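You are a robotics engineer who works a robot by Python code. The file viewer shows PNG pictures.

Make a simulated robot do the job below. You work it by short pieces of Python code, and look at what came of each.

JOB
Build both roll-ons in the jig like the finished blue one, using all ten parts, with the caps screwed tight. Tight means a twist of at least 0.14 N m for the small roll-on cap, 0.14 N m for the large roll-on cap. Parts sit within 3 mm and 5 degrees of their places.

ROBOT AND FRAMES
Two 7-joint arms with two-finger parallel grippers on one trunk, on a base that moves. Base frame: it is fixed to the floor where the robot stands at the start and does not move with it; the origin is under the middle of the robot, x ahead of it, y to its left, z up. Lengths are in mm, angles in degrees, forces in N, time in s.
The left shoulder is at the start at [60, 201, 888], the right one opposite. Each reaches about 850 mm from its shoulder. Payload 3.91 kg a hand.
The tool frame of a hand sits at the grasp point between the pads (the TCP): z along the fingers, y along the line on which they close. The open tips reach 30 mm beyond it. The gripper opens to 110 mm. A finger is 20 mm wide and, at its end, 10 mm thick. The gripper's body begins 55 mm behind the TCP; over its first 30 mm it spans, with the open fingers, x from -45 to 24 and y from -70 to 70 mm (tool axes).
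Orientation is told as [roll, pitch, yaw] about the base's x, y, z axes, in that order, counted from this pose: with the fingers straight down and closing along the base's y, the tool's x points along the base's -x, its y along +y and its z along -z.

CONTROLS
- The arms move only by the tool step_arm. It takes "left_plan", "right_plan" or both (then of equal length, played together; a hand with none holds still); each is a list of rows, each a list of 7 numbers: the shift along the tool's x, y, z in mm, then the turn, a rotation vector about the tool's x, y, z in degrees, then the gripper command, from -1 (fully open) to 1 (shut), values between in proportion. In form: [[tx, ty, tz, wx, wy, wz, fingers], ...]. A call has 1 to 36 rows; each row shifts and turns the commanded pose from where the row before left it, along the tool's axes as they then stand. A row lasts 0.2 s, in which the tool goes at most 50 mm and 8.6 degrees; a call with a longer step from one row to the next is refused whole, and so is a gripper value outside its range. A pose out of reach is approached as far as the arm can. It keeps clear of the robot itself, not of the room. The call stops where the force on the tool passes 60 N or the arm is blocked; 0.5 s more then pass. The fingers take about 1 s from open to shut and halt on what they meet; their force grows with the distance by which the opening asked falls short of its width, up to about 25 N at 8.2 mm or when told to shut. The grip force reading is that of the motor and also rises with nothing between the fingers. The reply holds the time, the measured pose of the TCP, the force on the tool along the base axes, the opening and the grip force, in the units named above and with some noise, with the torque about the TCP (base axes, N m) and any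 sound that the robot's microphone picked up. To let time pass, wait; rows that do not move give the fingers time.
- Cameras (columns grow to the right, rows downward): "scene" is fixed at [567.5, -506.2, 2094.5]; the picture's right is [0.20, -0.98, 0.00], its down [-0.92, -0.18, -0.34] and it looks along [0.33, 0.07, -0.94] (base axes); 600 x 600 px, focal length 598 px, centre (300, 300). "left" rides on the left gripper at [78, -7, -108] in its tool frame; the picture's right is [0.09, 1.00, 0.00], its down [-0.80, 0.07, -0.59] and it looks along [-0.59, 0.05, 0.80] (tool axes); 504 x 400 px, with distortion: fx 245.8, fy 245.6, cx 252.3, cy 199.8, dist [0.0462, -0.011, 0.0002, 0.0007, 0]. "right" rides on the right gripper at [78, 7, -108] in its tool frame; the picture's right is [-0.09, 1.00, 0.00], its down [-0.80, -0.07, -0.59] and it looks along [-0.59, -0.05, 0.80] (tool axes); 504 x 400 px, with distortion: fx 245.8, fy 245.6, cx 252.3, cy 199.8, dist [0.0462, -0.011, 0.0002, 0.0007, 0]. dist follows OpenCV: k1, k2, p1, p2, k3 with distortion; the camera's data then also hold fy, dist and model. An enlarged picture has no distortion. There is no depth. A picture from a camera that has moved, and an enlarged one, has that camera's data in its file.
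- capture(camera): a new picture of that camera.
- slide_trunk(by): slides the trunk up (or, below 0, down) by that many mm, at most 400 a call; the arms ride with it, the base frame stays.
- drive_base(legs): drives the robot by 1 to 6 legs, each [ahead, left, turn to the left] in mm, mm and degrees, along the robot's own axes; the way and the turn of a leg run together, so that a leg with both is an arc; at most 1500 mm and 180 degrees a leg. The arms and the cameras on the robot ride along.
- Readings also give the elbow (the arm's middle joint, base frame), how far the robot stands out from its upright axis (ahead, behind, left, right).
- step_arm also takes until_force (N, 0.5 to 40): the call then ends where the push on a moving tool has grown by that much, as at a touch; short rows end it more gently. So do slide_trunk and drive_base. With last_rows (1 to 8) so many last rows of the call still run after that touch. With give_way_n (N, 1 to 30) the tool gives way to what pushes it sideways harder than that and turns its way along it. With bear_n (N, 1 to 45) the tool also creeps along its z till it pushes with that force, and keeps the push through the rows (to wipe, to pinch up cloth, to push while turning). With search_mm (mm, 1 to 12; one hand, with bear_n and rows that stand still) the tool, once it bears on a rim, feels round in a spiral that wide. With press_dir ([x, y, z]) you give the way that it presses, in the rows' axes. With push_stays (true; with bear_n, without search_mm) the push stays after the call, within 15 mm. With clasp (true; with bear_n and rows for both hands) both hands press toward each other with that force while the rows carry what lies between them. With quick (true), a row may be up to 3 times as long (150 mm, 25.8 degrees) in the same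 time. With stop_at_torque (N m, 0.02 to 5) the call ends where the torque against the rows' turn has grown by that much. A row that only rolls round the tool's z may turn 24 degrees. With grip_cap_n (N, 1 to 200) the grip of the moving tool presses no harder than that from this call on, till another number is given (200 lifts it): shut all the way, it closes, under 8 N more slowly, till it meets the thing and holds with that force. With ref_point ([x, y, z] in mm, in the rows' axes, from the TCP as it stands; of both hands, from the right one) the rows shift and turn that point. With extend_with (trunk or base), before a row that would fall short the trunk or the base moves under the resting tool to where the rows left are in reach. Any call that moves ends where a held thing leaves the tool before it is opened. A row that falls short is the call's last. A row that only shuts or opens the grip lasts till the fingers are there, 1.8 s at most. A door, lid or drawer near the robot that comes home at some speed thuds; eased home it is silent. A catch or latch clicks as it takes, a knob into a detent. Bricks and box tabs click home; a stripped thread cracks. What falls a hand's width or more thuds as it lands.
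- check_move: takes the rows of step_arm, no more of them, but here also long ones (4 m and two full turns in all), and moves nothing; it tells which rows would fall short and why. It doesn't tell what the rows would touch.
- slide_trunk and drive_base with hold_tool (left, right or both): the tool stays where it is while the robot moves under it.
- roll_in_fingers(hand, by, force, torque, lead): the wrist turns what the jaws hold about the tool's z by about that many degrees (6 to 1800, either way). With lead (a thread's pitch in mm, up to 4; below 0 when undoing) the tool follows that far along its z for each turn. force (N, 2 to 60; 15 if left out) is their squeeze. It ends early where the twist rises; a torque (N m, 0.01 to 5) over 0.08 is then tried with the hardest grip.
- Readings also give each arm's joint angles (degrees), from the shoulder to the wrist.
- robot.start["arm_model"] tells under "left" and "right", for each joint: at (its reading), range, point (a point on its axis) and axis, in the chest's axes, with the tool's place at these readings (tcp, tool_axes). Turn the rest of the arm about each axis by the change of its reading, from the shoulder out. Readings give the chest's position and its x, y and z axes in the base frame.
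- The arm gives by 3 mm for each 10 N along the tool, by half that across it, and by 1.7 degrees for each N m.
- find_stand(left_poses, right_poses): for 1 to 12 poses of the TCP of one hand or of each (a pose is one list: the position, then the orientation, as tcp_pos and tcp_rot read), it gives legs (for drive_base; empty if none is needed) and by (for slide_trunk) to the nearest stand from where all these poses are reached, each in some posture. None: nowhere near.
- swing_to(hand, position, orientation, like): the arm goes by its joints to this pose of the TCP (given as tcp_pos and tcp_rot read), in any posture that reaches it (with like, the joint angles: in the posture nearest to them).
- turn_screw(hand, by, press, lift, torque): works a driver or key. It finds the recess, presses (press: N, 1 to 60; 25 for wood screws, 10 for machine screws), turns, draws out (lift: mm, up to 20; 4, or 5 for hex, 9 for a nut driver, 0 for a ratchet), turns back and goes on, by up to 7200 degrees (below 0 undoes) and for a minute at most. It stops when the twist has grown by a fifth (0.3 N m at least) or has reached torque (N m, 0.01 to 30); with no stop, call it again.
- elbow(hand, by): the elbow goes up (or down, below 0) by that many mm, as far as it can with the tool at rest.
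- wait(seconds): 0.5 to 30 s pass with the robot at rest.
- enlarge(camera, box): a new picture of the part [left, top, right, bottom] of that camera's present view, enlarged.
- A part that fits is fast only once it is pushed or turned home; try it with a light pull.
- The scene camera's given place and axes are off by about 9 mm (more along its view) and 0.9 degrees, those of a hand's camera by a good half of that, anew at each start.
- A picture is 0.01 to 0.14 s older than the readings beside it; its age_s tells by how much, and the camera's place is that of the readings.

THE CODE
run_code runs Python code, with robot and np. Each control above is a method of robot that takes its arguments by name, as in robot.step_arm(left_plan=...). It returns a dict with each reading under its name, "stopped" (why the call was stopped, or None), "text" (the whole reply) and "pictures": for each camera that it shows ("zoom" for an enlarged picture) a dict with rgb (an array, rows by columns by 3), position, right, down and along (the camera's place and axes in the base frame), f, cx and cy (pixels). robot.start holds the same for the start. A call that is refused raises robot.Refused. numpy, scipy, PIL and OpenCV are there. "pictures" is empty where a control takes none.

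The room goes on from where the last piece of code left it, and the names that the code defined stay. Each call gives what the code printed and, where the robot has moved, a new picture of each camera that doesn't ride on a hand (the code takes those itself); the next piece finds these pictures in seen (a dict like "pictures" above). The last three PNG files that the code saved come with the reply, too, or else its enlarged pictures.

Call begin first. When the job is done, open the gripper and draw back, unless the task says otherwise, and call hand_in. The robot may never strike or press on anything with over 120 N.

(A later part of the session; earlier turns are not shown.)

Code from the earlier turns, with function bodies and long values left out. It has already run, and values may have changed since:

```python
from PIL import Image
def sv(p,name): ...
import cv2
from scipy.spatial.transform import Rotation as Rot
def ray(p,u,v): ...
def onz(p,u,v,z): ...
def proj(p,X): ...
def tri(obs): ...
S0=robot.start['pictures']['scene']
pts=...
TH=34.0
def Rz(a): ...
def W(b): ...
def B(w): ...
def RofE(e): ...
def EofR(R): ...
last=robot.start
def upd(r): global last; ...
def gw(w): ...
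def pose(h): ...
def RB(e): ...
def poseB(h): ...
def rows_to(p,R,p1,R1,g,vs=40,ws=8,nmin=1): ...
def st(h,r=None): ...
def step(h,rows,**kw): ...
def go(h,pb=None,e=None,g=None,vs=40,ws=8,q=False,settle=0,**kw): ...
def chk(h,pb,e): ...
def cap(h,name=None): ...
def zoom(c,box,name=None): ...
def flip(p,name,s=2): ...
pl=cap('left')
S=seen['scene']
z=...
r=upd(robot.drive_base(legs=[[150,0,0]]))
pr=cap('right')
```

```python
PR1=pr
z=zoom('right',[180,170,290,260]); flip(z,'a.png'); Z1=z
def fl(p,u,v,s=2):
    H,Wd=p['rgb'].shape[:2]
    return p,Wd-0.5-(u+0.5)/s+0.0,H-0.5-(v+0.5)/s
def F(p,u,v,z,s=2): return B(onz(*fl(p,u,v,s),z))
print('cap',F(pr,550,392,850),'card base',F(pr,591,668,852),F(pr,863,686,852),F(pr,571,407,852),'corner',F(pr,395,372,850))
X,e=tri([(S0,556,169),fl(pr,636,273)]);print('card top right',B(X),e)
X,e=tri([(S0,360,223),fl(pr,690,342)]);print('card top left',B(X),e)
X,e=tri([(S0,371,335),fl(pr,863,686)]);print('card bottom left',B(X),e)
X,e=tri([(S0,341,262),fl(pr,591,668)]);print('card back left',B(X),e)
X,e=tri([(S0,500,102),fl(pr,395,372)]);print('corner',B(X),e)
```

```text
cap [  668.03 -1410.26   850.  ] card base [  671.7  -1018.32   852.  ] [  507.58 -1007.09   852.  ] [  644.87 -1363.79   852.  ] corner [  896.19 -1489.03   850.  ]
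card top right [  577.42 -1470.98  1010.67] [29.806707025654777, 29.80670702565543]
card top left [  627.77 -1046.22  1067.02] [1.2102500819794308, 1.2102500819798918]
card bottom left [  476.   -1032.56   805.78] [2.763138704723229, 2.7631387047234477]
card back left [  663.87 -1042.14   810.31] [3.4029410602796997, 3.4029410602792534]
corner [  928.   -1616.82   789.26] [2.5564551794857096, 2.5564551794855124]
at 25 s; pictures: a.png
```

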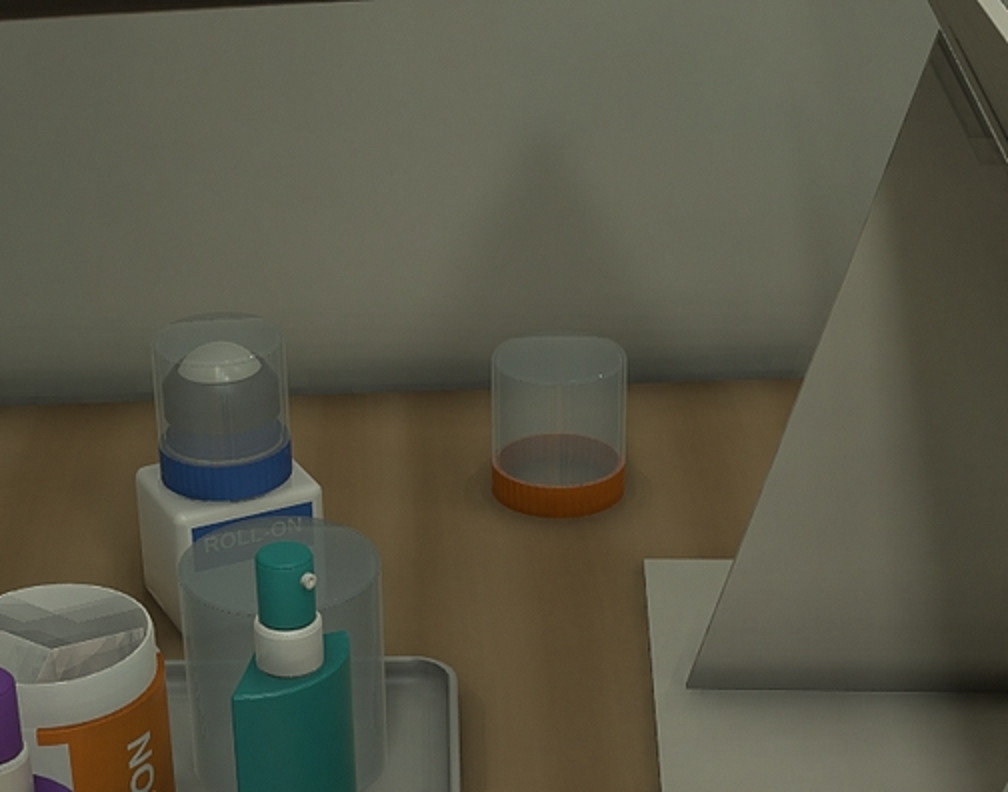

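```python
for k,(u,v) in pts.items(): print(k,B(onz(S0,u,v,805)))
VIEWS=[]
def view(h,box=None,name=None,s=2):
    p=cap(h) if box is None else zoom(h,box)
    rr=upd(robot.wait(seconds=0.5)) if False else None
    p=dict(p); p['hand']=h; p['tcp']=pose(h)
    if name: flip(p,name,s)
    return p
go('right',[620,-880,1080],[0,-10,-40])
go('right',[470,-800,960],[0,0,0],settle=2)
v=view('right',name='a.png'); VIEWS.append(v)
r=robot.capture(camera='right'); print(r['text'])
```

```text
jigA [ 537.75 -702.39  805.  ]
jigB [ 532.54 -898.74  805.  ]
jigC [ 431.23 -898.63  805.  ]
jigD [ 433.73 -700.56  805.  ]
bigbottle [ 871.51 -968.35  805.  ]
smallbottle [ 503.6  -583.98  805.  ]
greencup [ 794.61 -963.    805.  ]
orangecup [ 655.66 -903.29  805.  ]
ringL [ 765.32 -876.96  805.  ]
ringS [ 711.17 -979.53  805.  ]
ballL [ 617.81 -836.11  805.  ]
ballS [ 550.8  -807.08  805.  ]
greencap [ 595.91 -645.84  805.  ]
sample [  767.51 -1448.92   805.  ]
edge1 [ 369.35 -163.46  805.  ]
edge2 [  370.57 -1095.49   805.  ]
edge3 [  375.27 -1565.98   805.  ]
corner [  916.17 -1605.38   805.  ]
back [ 927.24 -293.77  805.  ]
side [ -133.11 -1097.11   805.  ]
cardL [  474.95 -1030.13   805.  ]
cardR [  438.26 -1441.29   805.  ]
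cardB [  663.37 -1040.64   805.  ]
right B [ 618.63 -882.75 1080.4 ] [  0.2 -10.1 -39.9] F [ 0.3  -0.45  0.5 ] M [ 0.03 -0.01 -0.03] w 109.8 gf 0.1 q [-14.5, 24.5, -1.6, 80.9, -27.9, 74.4, 59.3] 
   >> ["right joints allow a turn about the tool's z of: [120.0, -240.0]"]
right B [ 472.04 -798.23  964.  ] [ 0.1  0.3 -0.2] F [ 1.36 -0.31 -0.6 ] M [0. 0. 0.] w 109.8 gf 0.1 q [-15.2, 20.0, 7.4, 115.5, -25.6, 55.7, 39.5] 
   >> ["right joints allow a turn about the tool's z of: [220.0, -250.0]"]
taken
at 29 s; pictures: scene, a.png
```

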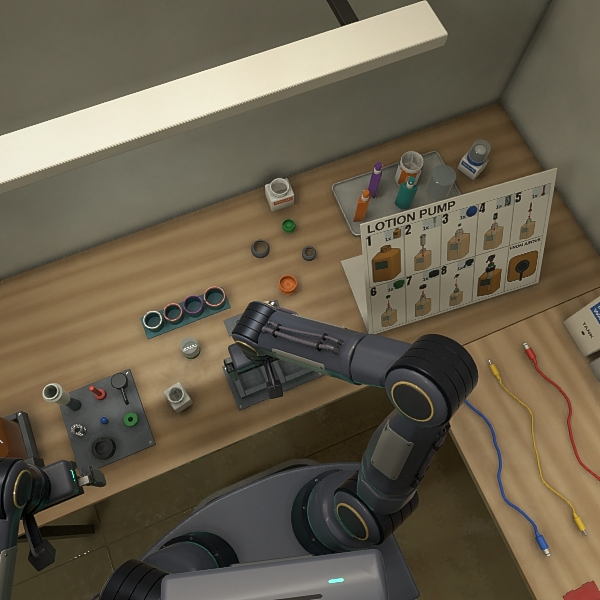

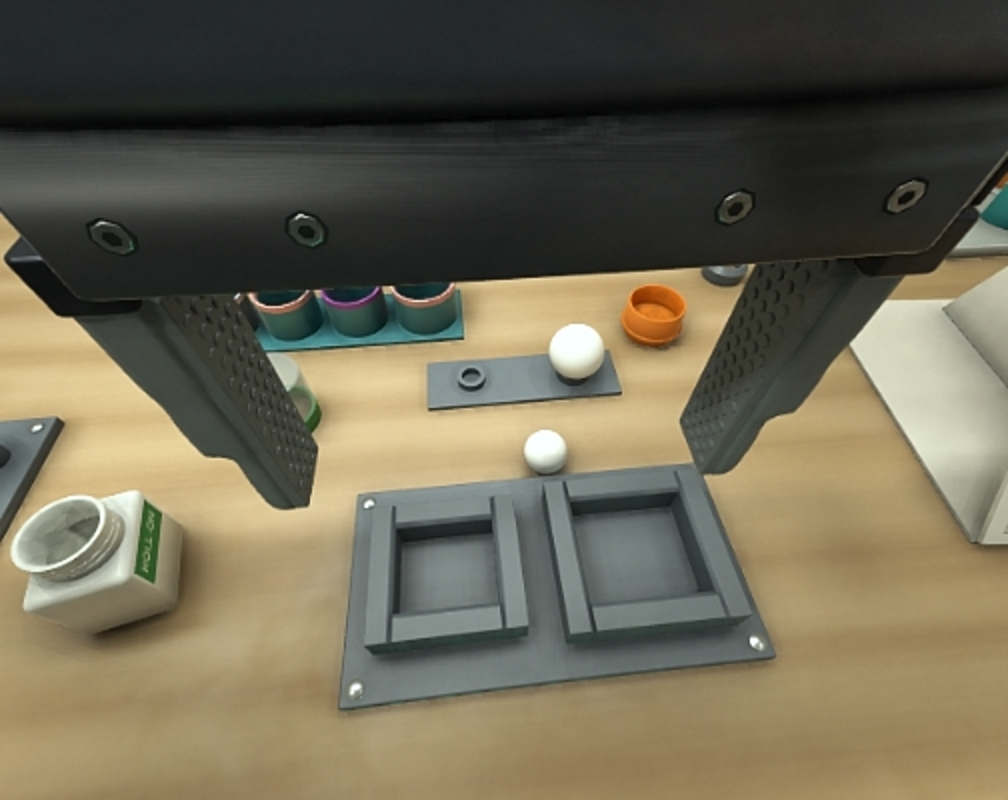

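```python
def st(h,r=None):
    p,e=poseB(h)
    print(h,'B',p,e,'F',B(last[h+'_contact_force']),'M',B(last[h+'_moment']),'w',last[h+'_grip_width'],'gf',last[h+'_grip_force'],'elb',B(last[h+'_elbow']).round(),'q7',last[h+'_joint angles'][6], ('STOP: '+str(r['stopped'])) if r is not None and r['stopped'] else '')
    if r is not None:
        ex=[l for l in r['text'].split('\n') if not l.startswith(('time','left_','right_','trunk travel','robot x','stands out','chest ','left joints allow','right joints allow'))]
        if ex: print('   >>',ex)
def gof(h,pb,e,tol=0.7,n=3,**kw):
    for i in range(n):
        r=go(h,pb,e,q=True,settle=2,**kw)
        p,R=pose(h); R1=RB(e) if np.ndim(e)==1 else Rz(TH)@e
        if r['stopped'] or (np.linalg.norm(B(p)-pb)<tol and Rot.from_matrix(R.T@R1).magnitude()<np.radians(.4)): break
    st(h,r); return r
def zoomat(h,Xb,half,base=None,name=None):
    base=base or cap(h)
    u,v=proj(base,W(Xb))[0]
    H,Wd=base['rgb'].shape[:2]
    hw=half*Wd/H
    u=np.clip(u,hw,Wd-hw); v=np.clip(v,half,H-half)
    p=dict(zoom(h,[round(u-hw),round(v-half),round(u+hw),round(v+half)])); p['hand']=h
    if h!='scene': p['tcp']=pose(h)
    if name: flip(p,name)
    return p
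X,e=tri([(S0,267.5,309),fl(v,577,351)]);print(B(X),e); bL=B(X)
X,e=tri([(S0,266.3,341.8),fl(v,545,451)]);print(B(X),e); bS=B(X)
CAL=[]
def calview(h):
    b=cap(h); CAL.append((h,dict(b,tcp=pose(h)),zoomat(h,bL,40,b),zoomat(h,bS,40,b)))
calview('right')
for pb,e in [([560,-820,930],[0,0,0]),([560,-800,940],[0,0,-45]),([580,-790,940],[0,0,-90]),([560,-840,950],[0,0,45]),([500,-820,930],[0,-20,0]),([600,-820,1000],[0,10,0]),([520,-780,960],[-15,0,15]),([520,-850,960],[15,0,-15])]:
    gof('right',np.array(pb,float),e,n=2); calview('right')
def sheet(ps,name,cols=4,w=252,rot=True):
    ims=[Image.fromarray(np.asarray(p['rgb']).astype(np.uint8)) if isinstance(p,dict) else Image.fromarray(p) for p in ps]
    h=int(w*ims[0].height/ims[0].width); rows=(len(ims)+cols-1)//cols
    S=Image.new('RGB',(cols*w,rows*h))
    for i,im in enumerate(ims): S.paste((im.rotate(180) if rot else im).resize((w,h),Image.LANCZOS),((i%cols)*w,(i//cols)*h))
    S.save(name)
sheet([c[i] for c in CAL for i in (2,3)],'a.png')
sheet([c[1] for c in CAL],'b.png',3,400)
```

```text
[ 607.1  -847.82  835.11] [12.156460241125481, 12.156460241125453]
[ 541.5  -818.31  823.84] [12.19715140071654, 12.197151400716574]
right B [ 559.48 -820.06  929.5 ] [ 0.1  0.  -0.2] F [-0.62 -0.91  0.5 ] M [-0.05  0.02  0.05] w 109.8 gf 0.1 elb [ 341. -953. 1314.] q7 30.9 
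right B [ 560.39 -800.29  940.5 ] [  0.1  -0.2 -45.1] F [0.56 0.47 0.2 ] M [ 0.01 -0.03  0.01] w 109.8 gf 0.0 elb [ 335. -925. 1326.] q7 74.2 
right B [ 578.17 -790.2   939.5 ] [  0.3  -0.3 -90.2] F [-0.36 -0.72  0.3 ] M [ 0.01  0.02 -0.02] w 109.8 gf 0.1 elb [ 338. -892. 1325.] q7 113.4 
right B [ 560.48 -840.39  950.4 ] [-0.2  0.1 45.1] F [0.42 0.08 0.1 ] M [0.01 0.04 0.  ] w 109.8 gf 0.1 elb [ 328. -978. 1313.] q7 -13.4 
right B [ 501.18 -819.94  929.8 ] [ -0.2 -19.8  -0. ] F [ 0.24 -0.89  0.3 ] M [0.01 0.   0.03] w 109.8 gf 0.0 elb [ 264. -951. 1349.] q7 59.8 
right B [ 601.4  -822.28  998.5 ] [ 0.2 10.2 -0.1] F [-0.11 -0.17 -0.4 ] M [ 0.02 -0.01 -0.02] w 109.8 gf 0.1 elb [ 363. -940. 1300.] q7 22.8 
right B [ 519.65 -779.68  961.  ] [-14.9   0.   14.9] F [ 0.25 -0.17  0.3 ] M [-0.    0.01  0.  ] w 109.8 gf 0.2 elb [ 324. -915. 1332.] q7 37.9 
right B [ 519.35 -851.12  959.8 ] [ 14.9   0.  -15. ] F [-0.05  0.64  0.4 ] M [0.01 0.01 0.01] w 109.8 gf 0.1 elb [ 267. -995. 1339.] q7 26.1
at 51 s; pictures: scene, a.png, b.png
```

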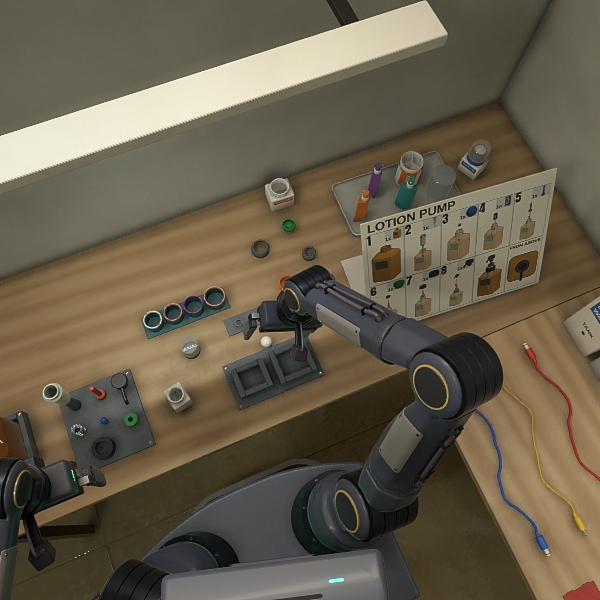

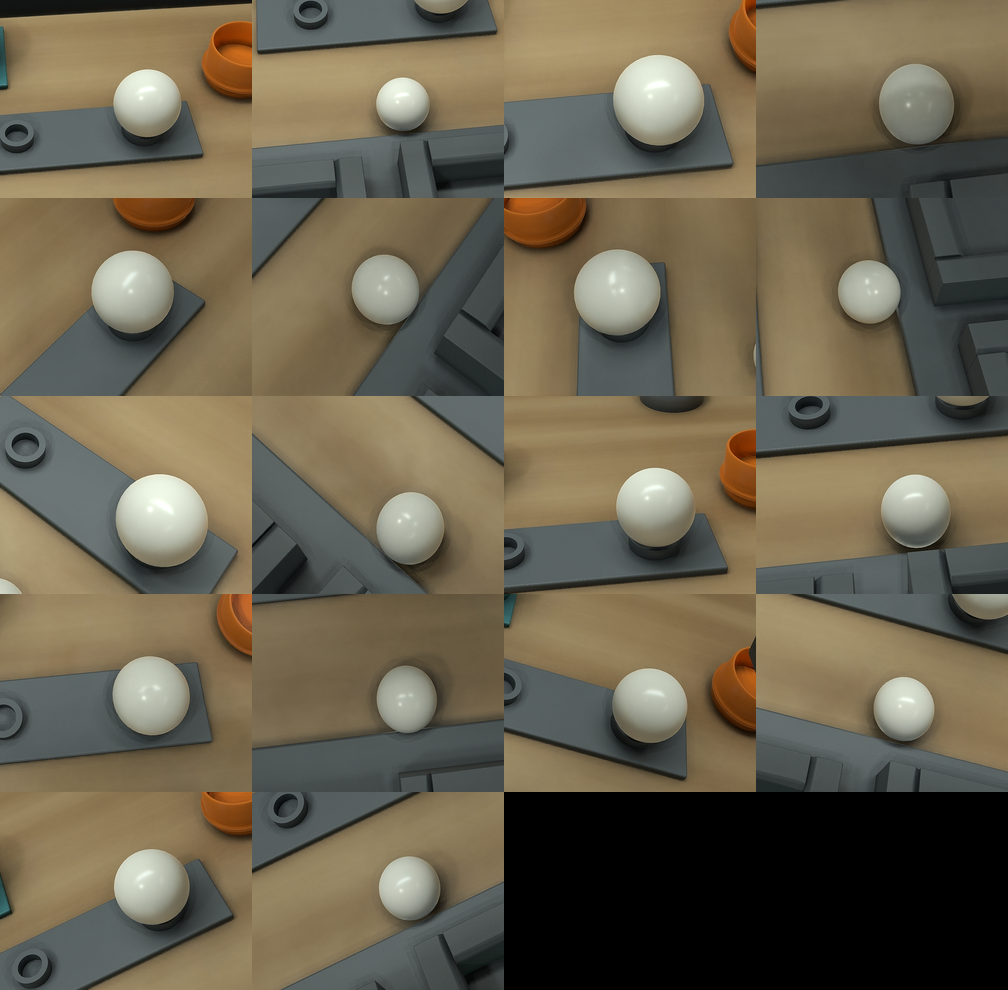

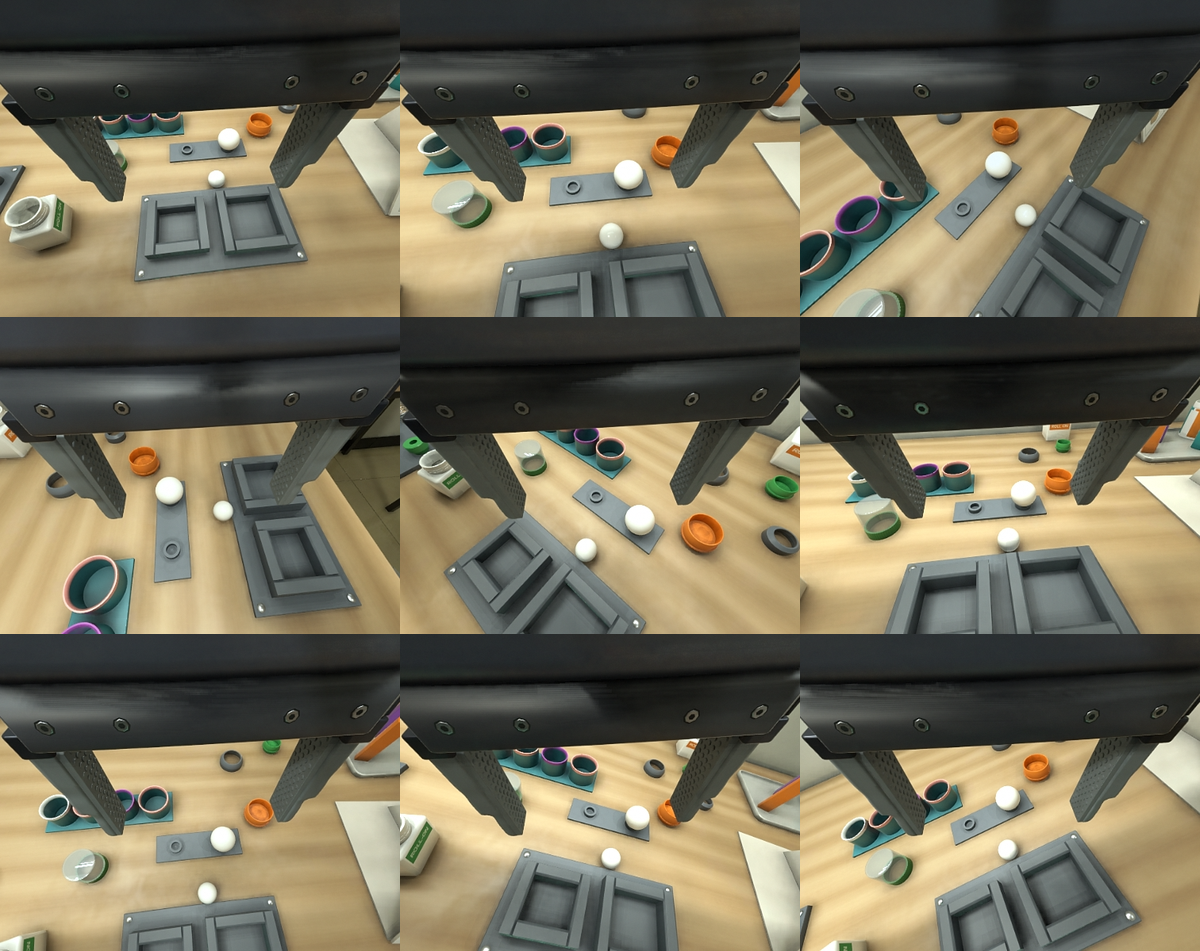

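```python
from scipy.optimize import least_squares
from scipy.ndimage import map_coordinates, gaussian_filter
def cdir(p,uv):
    uv=np.atleast_2d(uv).astype(float)
    d=np.c_[(uv[:,0]-p['cx'])/p['f'],(uv[:,1]-p['cy'])/p.get('fy',p['f']),np.ones(len(uv))]
    return d/np.linalg.norm(d,axis=1)[:,None]
def ballfit(p,c0,r0):
    im=gaussian_filter(p['rgb'].astype(float),(1,1,0)); c=np.array(c0,float)
    P=[]
    for a in np.linspace(0,2*np.pi,120,endpoint=False):
        rs=np.arange(r0*.75,r0*1.3,.25); xy=c+np.outer(rs,[np.cos(a),np.sin(a)])
        pr_=np.stack([map_coordinates(im[...,k],[xy[:,1],xy[:,0]],order=1,mode='nearest') for k in range(3)],1)
        g=-np.gradient(pr_[:,2]); i=np.argmax(g); P.append(xy[i])
    P=np.array(P); D=cdir(p,P)
    def res(x):
        a=np.array([x[0],x[1],1]);a/=np.linalg.norm(a); return (np.arccos(D@a)-x[2])*p['f']
    m=D.mean(0); s=least_squares(res,[m[0]/m[2],m[1]/m[2],r0/p['f']],loss='cauchy',f_scale=.7)
    a=np.array([s.x[0],s.x[1],1]); return a/np.linalg.norm(a),s.x[2],np.median(np.abs(s.fun))
init=[(147,103,34),(402,104,27),(658,100,45),(916,104,39),(133,292,41),(385,289,34),(617,293,43),(869,292,31),(162,520,46),(410,528,35),(655,507,39),(915,511,36),(151,696,39),(407,699,32),(649,705,37),(904,709,31),(152,887,37),(409,888,31)]
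OB=[]
for i,(x,y,rr) in enumerate(init):
    p=CAL[i//2][2+i%2]; u=503-(x-252*(i%4))*2; v=395-(y-198*(i//4))*2
    a,ha,e=ballfit(p,(u,v),rr*2); OB.append((p,i%2,a,ha)); print(i,round(e,2),end='; ')
def Rcam(p): return np.c_[p['right'],p['down'],p['along']]
def bres(x):
    dR=Rot.from_rotvec(x[:3],degrees=True).as_matrix(); dt=x[3:6]; out=[]
    for p,k,a,ha in OB:
        Rc=Rcam(p); o=p['position']+Rc@dt; X=x[6+3*k:9+3*k]
        v=(Rc@dR).T@(X-o); d=np.linalg.norm(v)
        out+=list((v/d-a)[:2]*d)+[(d*np.sin(ha)-x[12+k])*3]
    return np.r_[out,x[3:6]/30,x[:3]/3]
s=least_squares(bres,np.r_[np.zeros(6),W(bL),W(bS),17,12]); print(); print(s.x[:6],B(s.x[6:9]),B(s.x[9:12]),s.x[12:]); print(s.fun[:-6].reshape(-1,3))
print(np.sqrt(np.diag(np.linalg.inv(s.jac.T@s.jac)))*s.fun.std())
```

```text
0 0.12; 1 0.1; 2 0.12; 3 0.1; 4 0.13; 5 0.13; 6 0.13; 7 0.12; 8 0.09; 9 0.14; 10 0.12; 11 0.1; 12 0.12; 13 0.1; 14 0.13; 15 0.12; 16 0.11; 17 0.13; 
[-1.57  0.24  0.28 -0.23 -7.74 14.22] [ 612.47 -858.39  823.46] [ 546.96 -829.36  810.99] [17.53 12.5 ]
[[-0.02  0.    0.05]
 [ 0.07  0.14  0.03]
 [-0.05 -0.28  0.02]
 [-0.06 -0.23  0.03]
 [-0.61  0.46  0.06]
 [-0.72  0.61 -0.02]
 [ 0.18 -0.24  0.23]
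 [ 0.37 -0.12  0.07]
 [-0.    0.56 -0.06]
 [ 0.05  0.35 -0.01]
 [ 0.01 -0.53 -0.21]
 [ 0.35 -0.59 -0.09]
 [ 0.15  0.26  0.08]
 [ 0.12  0.37  0.06]
 [-0.47 -0.11 -0.2 ]
 [-0.29 -0.35 -0.12]
 [ 0.49 -0.18  0.03]
 [ 0.41 -0.1   0.05]]
[0.18 0.17 0.16 0.81 1.07 1.08 0.26 0.22 0.53 0.18 0.19 0.56 0.07 0.06]
at 51 s; pictures: none, as the robot has not moved
```

```python
CX={'right':s.x[:6].copy(),'left':np.zeros(6)}
bL=B(s.x[6:9]); bS=B(s.x[9:12])
def fix(p,h=None):
    h=h or p['hand']; x=CX[h]; Rc=Rcam(p); Rn=Rc@Rot.from_rotvec(x[:3],degrees=True).as_matrix()
    return dict(p,position=p['position']+Rc@x[3:6],right=Rn[:,0],down=Rn[:,1],along=Rn[:,2],raw=p,hand=h)
def shot(h,box=None):
    p=dict(cap(h) if box is None else zoom(h,box)); p['hand']=h; p['tcp']=pose(h); return fix(p)
def shotat(h,Xb,half):
    b=shot(h); u,v=proj(b,W(Xb))[0]; H,Wd=b['rgb'].shape[:2]; hw=half*Wd/H
    u=np.clip(u,hw,Wd-hw); v=np.clip(v,half,H-half)
    return shot(h,[round(u-hw),round(v-half),round(u+hw),round(v+half)])
def WB(P): return (Rz(TH)@np.atleast_2d(P).T).T
def draw(p,curves,name=None,s=2,rot=True,cols=None):
    im=cv2.resize(np.ascontiguousarray(p['rgb']).astype(np.uint8),None,fx=s,fy=s,interpolation=cv2.INTER_CUBIC)
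    for i,c in enumerate(curves):
        uv=(proj(p,WB(c))+.5)*s-.5; col=(cols[i] if cols else (255,0,0))
        if len(uv)==1: cv2.drawMarker(im,tuple(int(round(a)) for a in uv[0]),col,cv2.MARKER_CROSS,10,1)
        else: cv2.polylines(im,[np.round(uv*16).astype(np.int32)],False,col,1,cv2.LINE_AA,4)
    if rot: im=im[::-1,::-1].copy()
    if name: Image.fromarray(im).save(name)
    return im
def circ(c,r,z=None,n=72):
    a=np.linspace(0,2*np.pi,n+1); return np.c_[c[0]+r*np.cos(a),c[1]+r*np.sin(a),np.full(n+1,c[2] if z is None else z)]
def toolpts(tcp,P): return np.array([B(tcp[0]+tcp[1]@np.array(q,float)) for q in P])
gof('right',np.array([490,-820,900.]),[0,0,0])
v=shot('right')
cur=[toolpts(v['tcp'],[[10,sg*55,-30],[10,sg*55,30],[-10,sg*55,30],[-10,sg*55,-30]]) for sg in(1,-1)]
draw(v,cur,'a.png'); 
J1=shotat('right',[482,-765,810],70); flip(J1,'b.png'); J2=shotat('right',[485,-865,810],80); flip(J2,'c.png')
```

```text
right B [ 490.81 -819.93  900.7 ] [-0.3  0.2  0.2] F [-1.42 -0.13  0.5 ] M [-0.02  0.05  0.01] w 109.8 gf 0.0 elb [ 316. -955. 1328.] q7 37.5
at 53 s; pictures: scene, a.png, b.png, c.png
```

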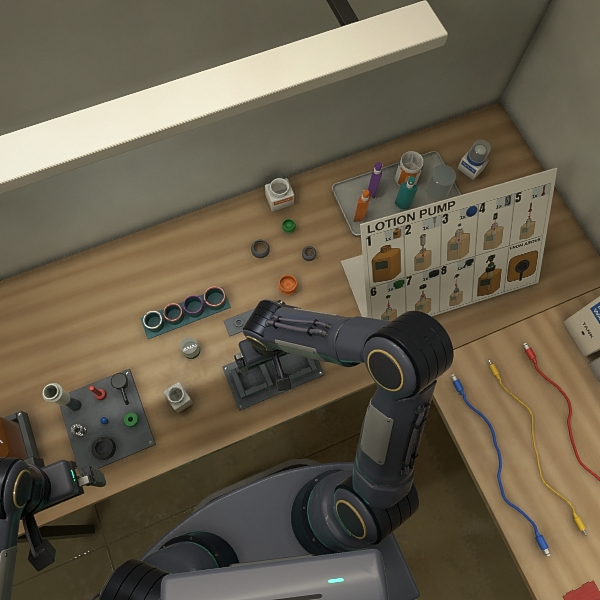

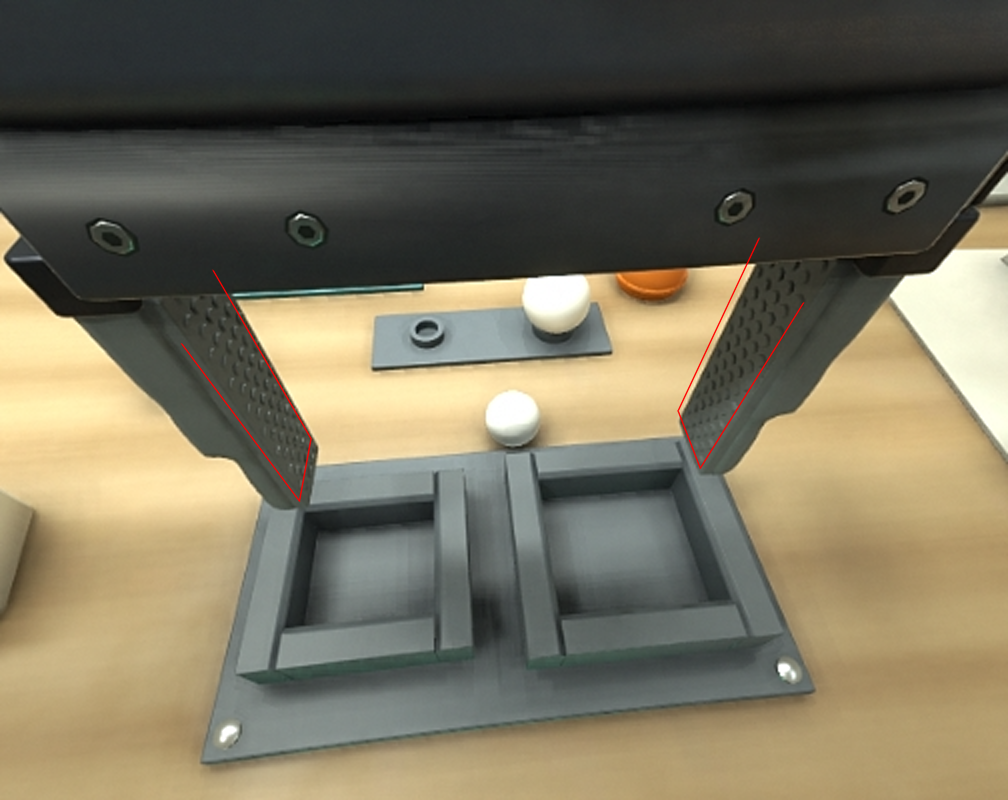

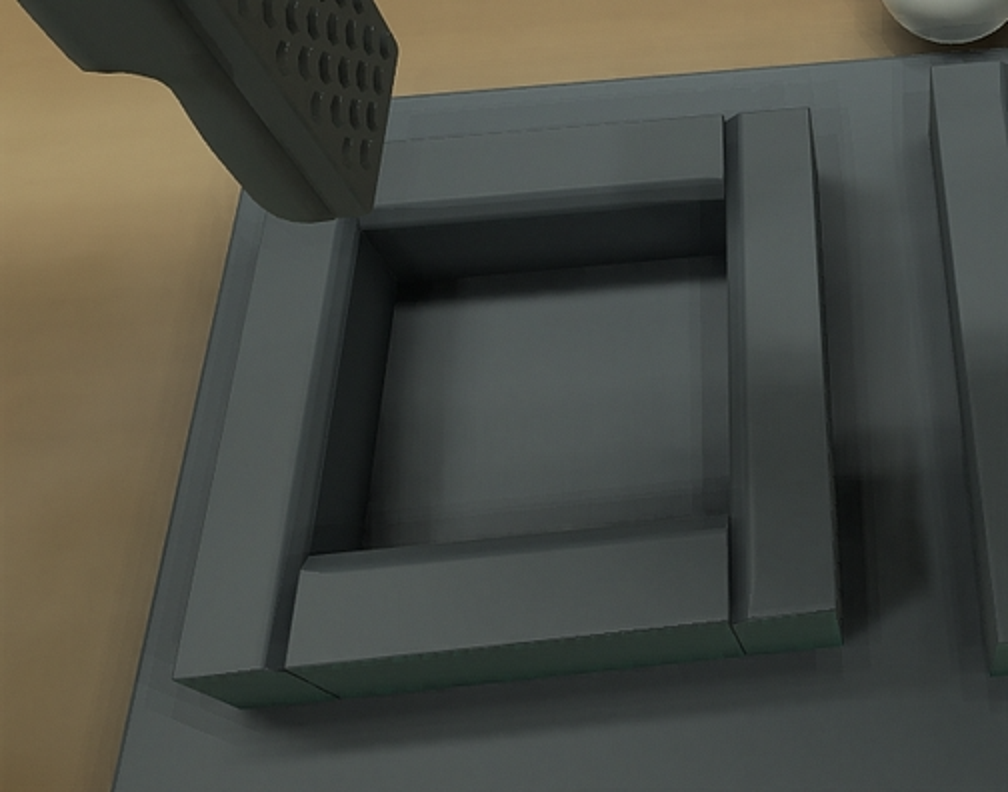

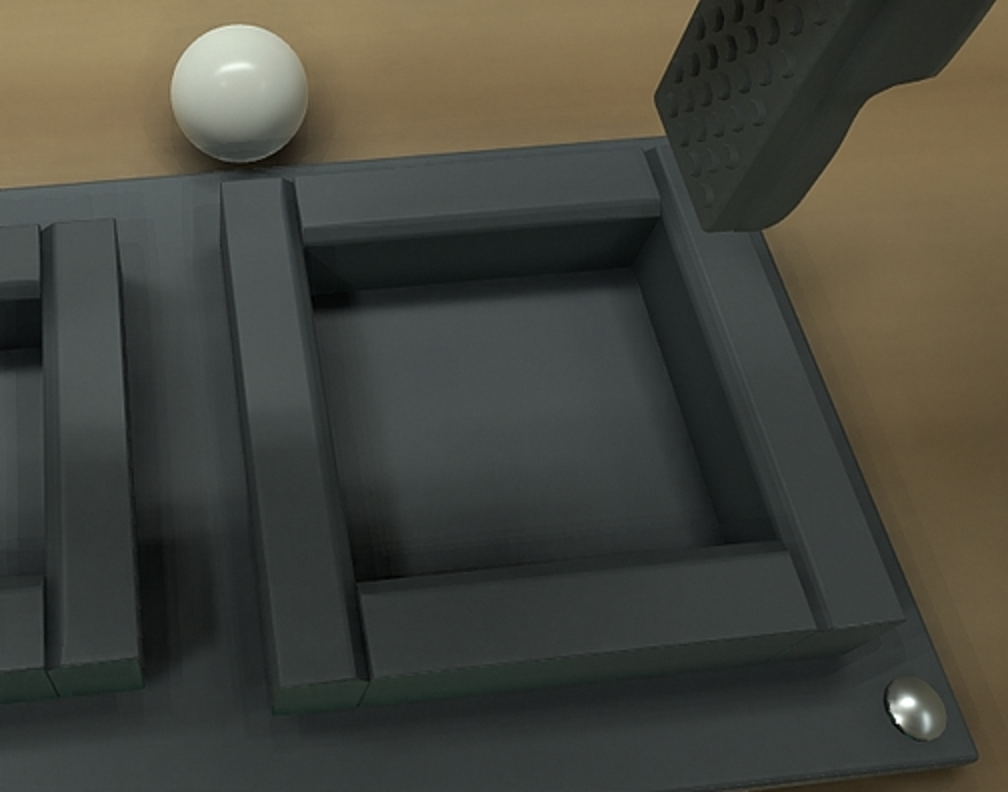

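```python
gof('right',np.array([484,-820,920.]),[0,0,-90])
J3=shotat('right',[482,-765,815],70); flip(J3,'a.png'); J4=shotat('right',[485,-865,815],60); flip(J4,'b.png')
```

```text
right B [ 483.83 -818.48  919.3 ] [  0.    0.  -89.8] F [-0.14 -0.39  0.7 ] M [-0.   -0.02  0.03] w 109.8 gf 0.0 elb [ 292. -921. 1347.] q7 117.4
at 57 s; pictures: scene, a.png, b.png
```

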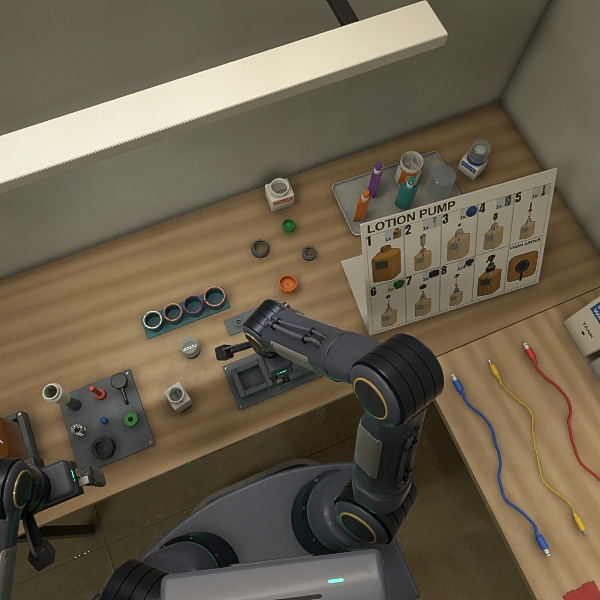

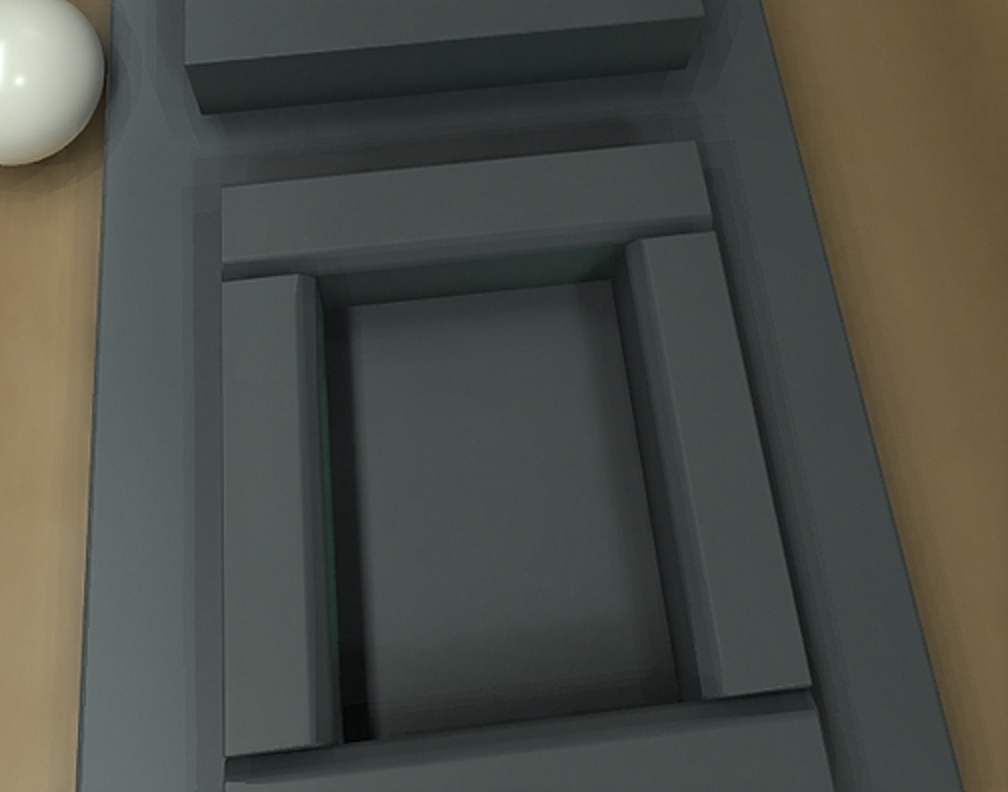

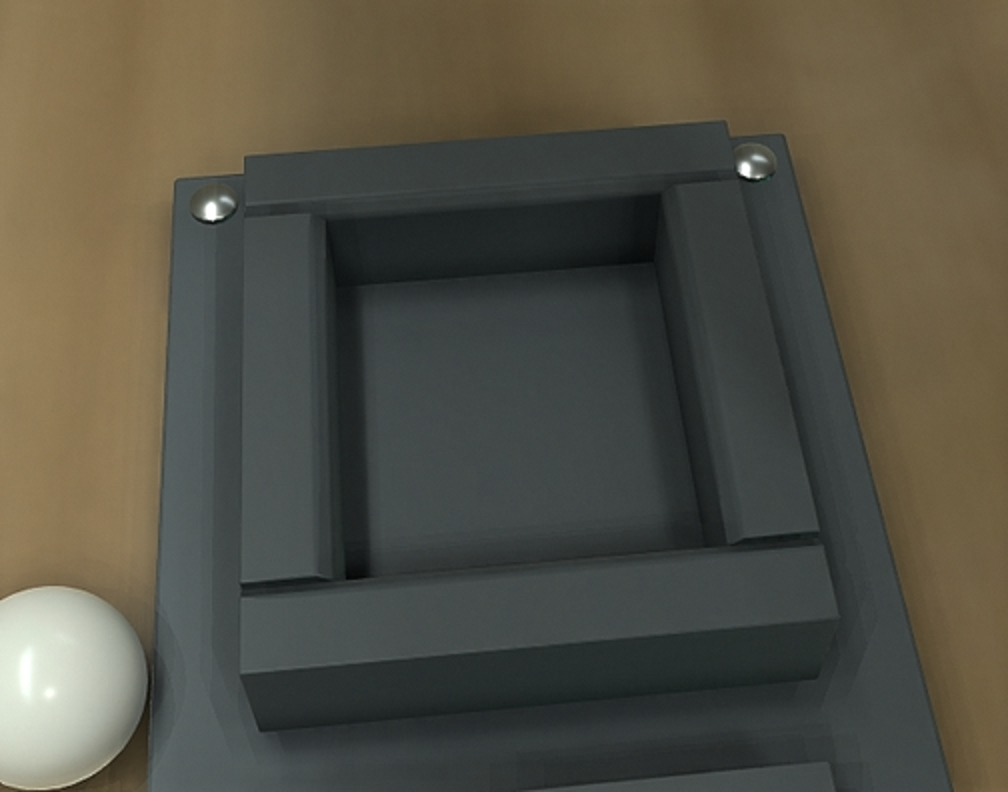

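```python
def T(*obs):
    X,e=tri([fl(*o) for o in obs]); return B(X),round(max(e),2)
print('S top back-right',T((J1,808,108),(J3,222,186)))
print('S top front-right',T((J1,834,610),(J3,696,142)))
print('S floor back-right',T((J1,728,254),(J3,349,307)))
print('L top back-left',T((J2,221,183),(J4,241,674)))
print('L top front-left',T((J2,275,685),(J4,837,617)))
print('L top front-right',T((J2,906,620),(J4,727,122)))
print('L bot front-left',T((J2,274,714),(J4,817,678)))
print('L floor back-right',T((J2,637,268),(J4,337,288)))
for z in (822,):
  print('S',[F(J1,*q,z) for q in [(175,680),(834,610),(808,108)]],[F(J3,*q,z) for q in [(222,186),(696,142),(225,757),(809,686)]])
  print('L',[F(J2,*q,z) for q in [(221,183),(275,685),(906,620)]],[F(J4,*q,z) for q in [(245,157),(727,122),(837,617),(241,674)]])
for z in (803,):
  print('Sfloor',[F(J1,*q,z) for q in [(397,283),(728,254)]],[F(J3,*q,z) for q in [(349,307),(611,280)]])
  print('Lfloor',[F(J2,*q,z) for q in [(637,268)]],[F(J4,*q,z) for q in [(337,288),(654,262)]])
```

```text
S top back-right (array([ 514.93, -806.66,  821.56]), 0.12)
S top front-right (array([ 451.15, -807.16,  821.44]), 0.18)
S floor back-right (array([ 499.76, -793.79,  808.66]), 0.5)
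L top back-left (array([ 520.23, -824.12,  821.12]), 0.08)
L top front-left (array([ 446.59, -824.43,  822.32]), 0.08)
L top front-right (array([ 447.11, -905.14,  823.53]), 0.13)
L bot front-left (array([ 446.42, -824.88,  802.31]), 0.15)
L floor back-right (array([ 509.18, -894.82,  801.76]), 0.21)
S [array([ 450.22, -736.45,  822.  ]), array([ 451.16, -807.32,  822.  ]), array([ 514.57, -806.59,  822.  ])] [array([ 514.96, -806.61,  822.  ]), array([ 451.15, -806.84,  822.  ]), array([ 514.39, -746.4 ,  822.  ]), array([ 450.94, -747.03,  822.  ])]
L [array([ 519.64, -824.01,  822.  ]), array([ 446.6, -824.4,  822. ]), array([ 447.3 , -905.84,  822.  ])] [array([ 521.2, -906.3,  822. ]), array([ 446.8 , -906.59,  822.  ]), array([ 446.56, -824.63,  822.  ]), array([ 520.15, -823.82,  822.  ])]
Sfloor [array([ 502.27, -747.01,  803.  ]), array([ 502.71, -793.51,  803.  ])] [array([ 499.66, -794.78,  803.  ]), array([ 462.89, -795.1 ,  803.  ])]
Lfloor [array([ 508.41, -894.11,  803.  ])] [array([ 509.19, -894.15,  803.  ]), array([ 458.74, -894.67,  803.  ])]
at 57 s; pictures: none, as the robot has not moved
```

```python
PS=np.array([483.0,-771.5]); PL=np.array([483.5,-865.3]); JY=0.45; ZT=799.0; ZF=802.0
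go('right',[490,-700,980],[0,0,0],q=True)
gof('right',np.array([490,-606,950.]),[0,0,0])
v=shot('right'); flip(v,'a.png')
SB1=shotat('right',[500,-606,835],65); flip(SB1,'b.png')
GC1=shotat('right',[592,-668,820],45)
gof('right',np.array([500,-640,950.]),[0,0,90])
SB2=shotat('right',[500,-606,835],55); flip(SB2,'c.png')
```

```text
right B [ 489.94 -606.09  949.5 ] [ 0.1 -0.1  0.2] F [-0.25  0.17  0.3 ] M [-0.01 -0.01  0.  ] w 109.8 gf 0.0 elb [ 350. -835. 1312.] q7 58.5 
right B [ 498.27 -640.42  949.6 ] [-0.  -0.1 89.9] F [-0.14 -0.75 -0.1 ] M [ 0.    0.02 -0.02] w 109.8 gf 0.0 elb [ 385. -900. 1289.] q7 -23.7
at 67 s; pictures: scene, a.png, b.png, c.png
```

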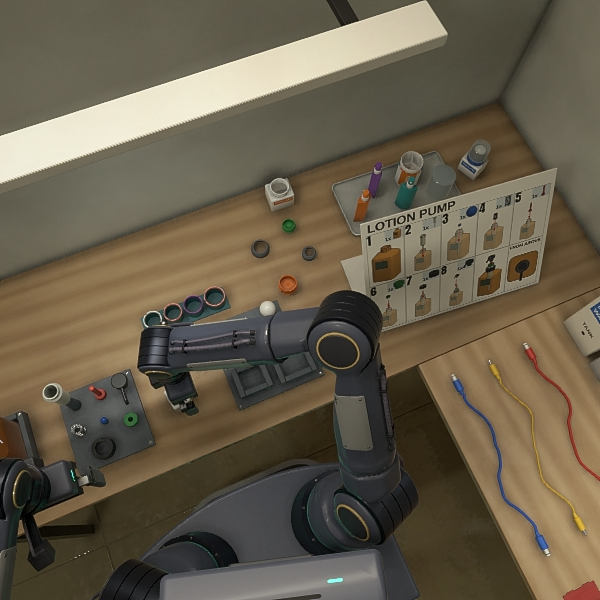

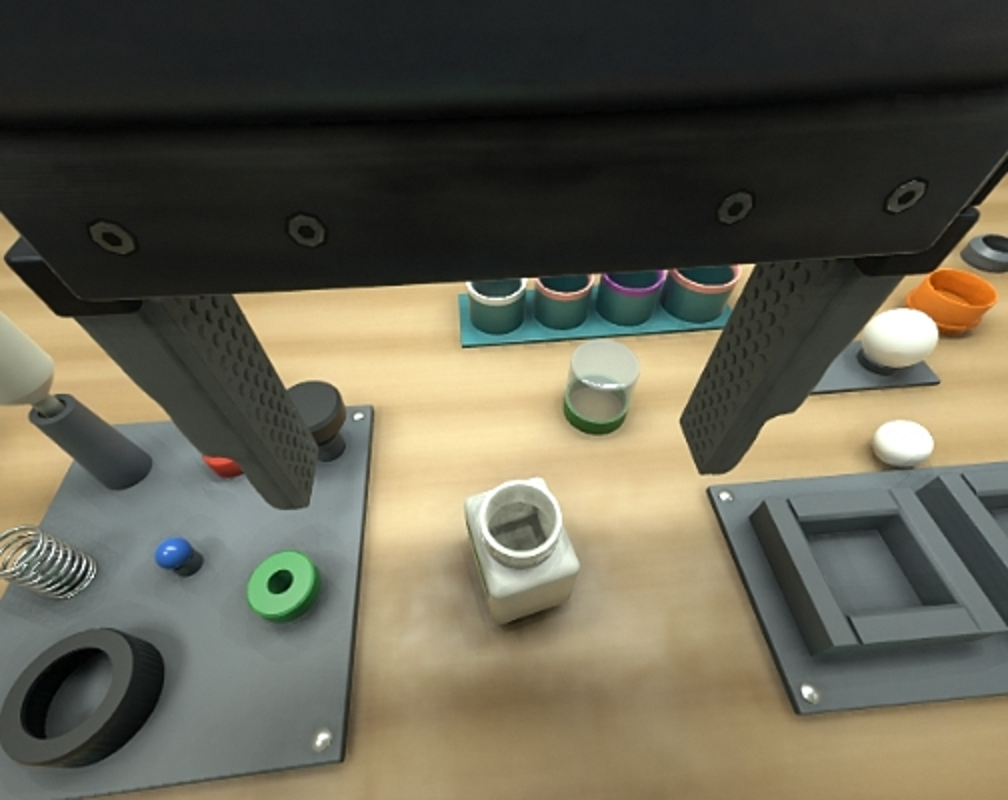

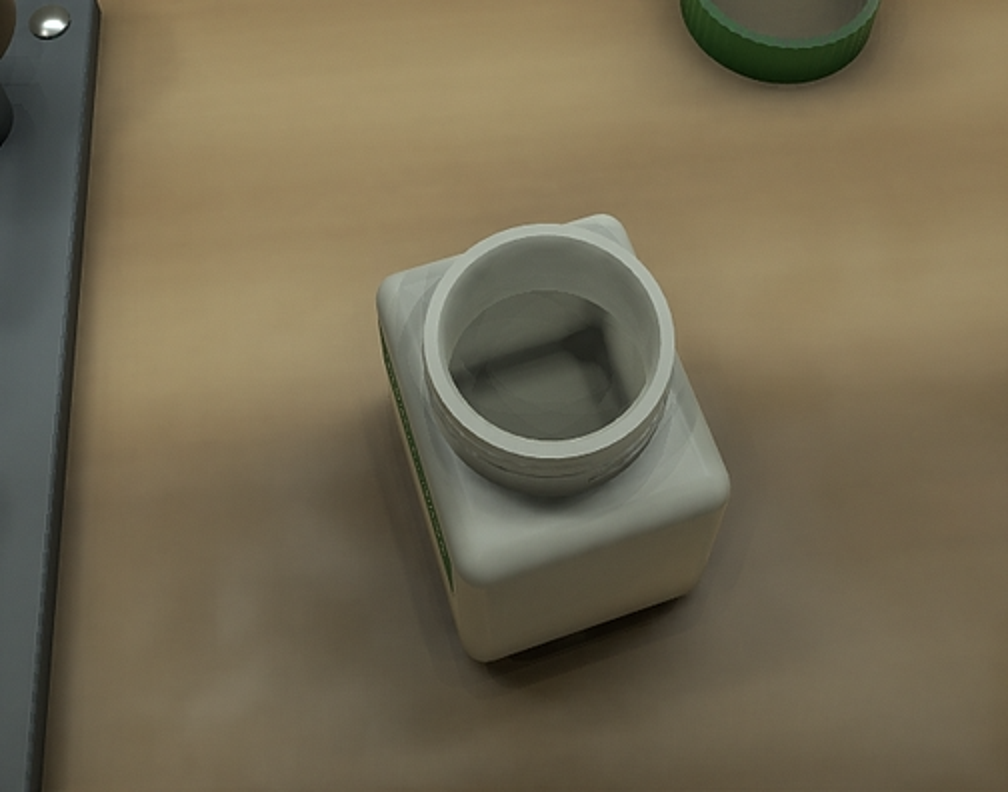

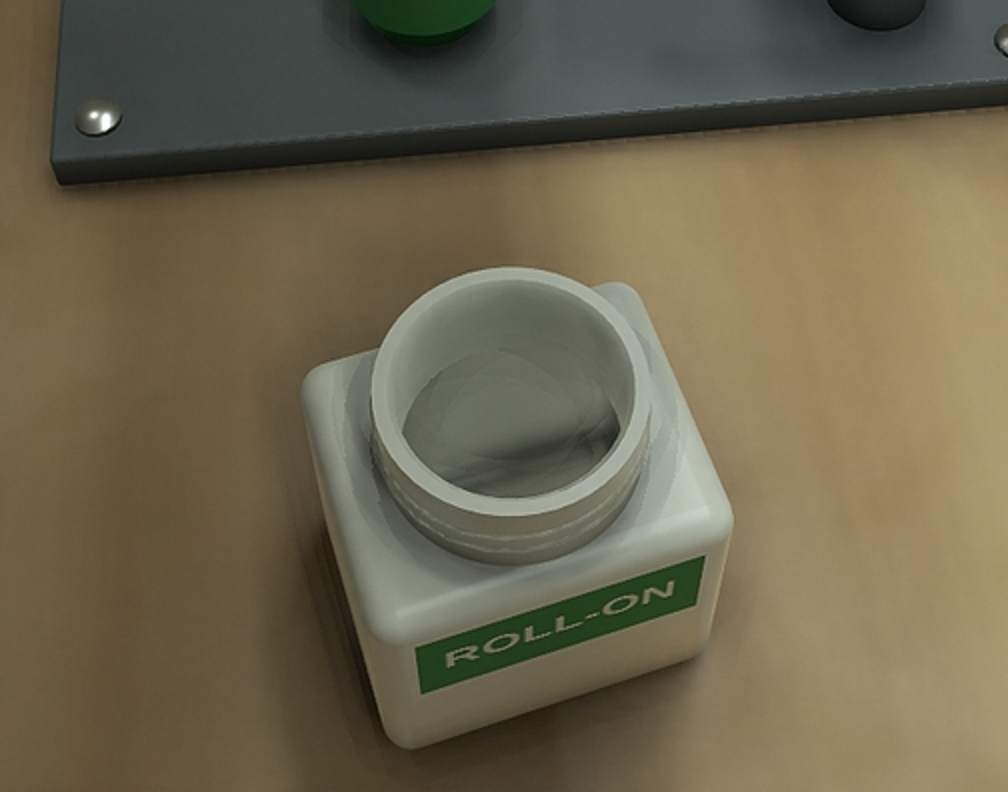

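```python
def cfit(obs,z0,fixz=False,r0=None):
    # obs: list of (p,[(u,v) in flipped 2x coords])
    rays=[(lambda od:(B(od[0]),B(od[1])))(ray(*fl(p,u,v))) for p,L in obs for u,v in L]
    O=np.array([r[0] for r in rays]);D=np.array([r[1] for r in rays])
    def P(z): return O+D*((z-O[:,2])/D[:,2])[:,None]
    c=P(z0).mean(0); r=np.linalg.norm(P(z0)-c,axis=1).mean()
    def res(x): return np.r_[np.linalg.norm(P(x[2])[:,:2]-x[:2],axis=1)-x[3],(x[2]-z0)*(100 if fixz else 1e-3),0 if r0 is None else (x[3]-r0)*100]
    s=least_squares(res,[c[0],c[1],z0,r]); return s.x,round(float(np.abs(s.fun).max()),2)
def cref(ps,x,win=1.0,fixz=False,arc=None,it=2,fixr=False):
    x=np.array(x,float); x0=x.copy()
    for _ in range(it):
        O=[];D=[]
        for j,p in enumerate(ps):
            im=gaussian_filter(p['rgb'].astype(float),(.8,.8,0)); ds=np.linspace(-win,win,41)
            A=np.linspace(0,2*np.pi,90,endpoint=False) if arc is None else np.radians(np.linspace(*arc[j],60))
            for a in A:
                Pw=WB(np.c_[x[0]+(x[3]+ds)*np.cos(a),x[1]+(x[3]+ds)*np.sin(a),np.full(41,x[2])]); uv=proj(p,Pw)
                if uv.min()<1 or uv[:,0].max()>im.shape[1]-2 or uv[:,1].max()>im.shape[0]-2: continue
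                pr_=np.stack([map_coordinates(im[...,k],[uv[:,1],uv[:,0]],order=1) for k in range(3)],1)
                g=np.linalg.norm(np.gradient(pr_,axis=0),axis=1); i=np.argmax(g)
                if 1<i<39: o,d=ray(p,*uv[i]); O.append(B(o));D.append(B(d))
        O=np.array(O);D=np.array(D)
        def res(y):
            P=O+D*((y[2]-O[:,2])/D[:,2])[:,None]; return np.r_[np.linalg.norm(P[:,:2]-y[:2],axis=1)-y[3]]
        free=[0,1]+([] if fixz else [2])+([] if fixr else [3])
        def rs(f): y=x0.copy(); y[free]=f; return res(y)
        s=least_squares(rs,x[free],loss='cauchy',f_scale=.15); x=x0.copy(); x[free]=s.x; win*=.6
    return x,round(float(np.median(np.abs(s.fun))),2),len(O)
x,e=cfit([(SB1,[(424,340),(548,224),(674,345),(548,459)]),(SB2,[(371,395),(510,266),(651,385),(510,516)])],860); print('outer',x,e)
x,e=cfit([(SB1,[(438,340),(548,235),(660,345),(548,440)]),(SB2,[(387,392),(510,279),(636,385),(510,498)])],860); print('inner',x,e)
print(cref([SB1,SB2],x,0.7))
print('label',[F(SB2,*q,z) for z in (840,) for q in [(416,648),(706,556)]])
print('bottom',[F(SB2,*q,801) for q in [(420,747),(695,657)]],[F(SB1,*q,801) for q in [(495,661),(682,597)]])
print('far top edge',[F(SB2,*q,843) for q in [(325,364),(605,283)]],[F(SB1,*q,843) for q in [(395,274),(595,215)]])
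flip(GC1,'a.png')
```

```text
outer [ 501.   -613.03  851.79   16.83] 0.6
inner [ 501.12 -613.09  852.22   14.83] 0.76
(array([ 500.46, -613.76,  852.63,   14.79]), 0.1, 115)
label [array([ 486.83, -640.09,  840.  ]), array([ 522.03, -632.16,  840.  ])]
bottom [array([ 485.43, -638.56,  801.  ]), array([ 523.87, -629.93,  801.  ])] [array([ 473.88, -602.5 ,  801.  ]), array([ 480.46, -631.68,  801.  ])]
far top edge [array([ 477.52, -603.31,  843.  ]), array([ 514.4 , -594.75,  843.  ])] [array([ 517.07, -592.18,  843.  ]), array([ 523.97, -622.11,  843.  ])]
at 67 s; pictures: a.png
```

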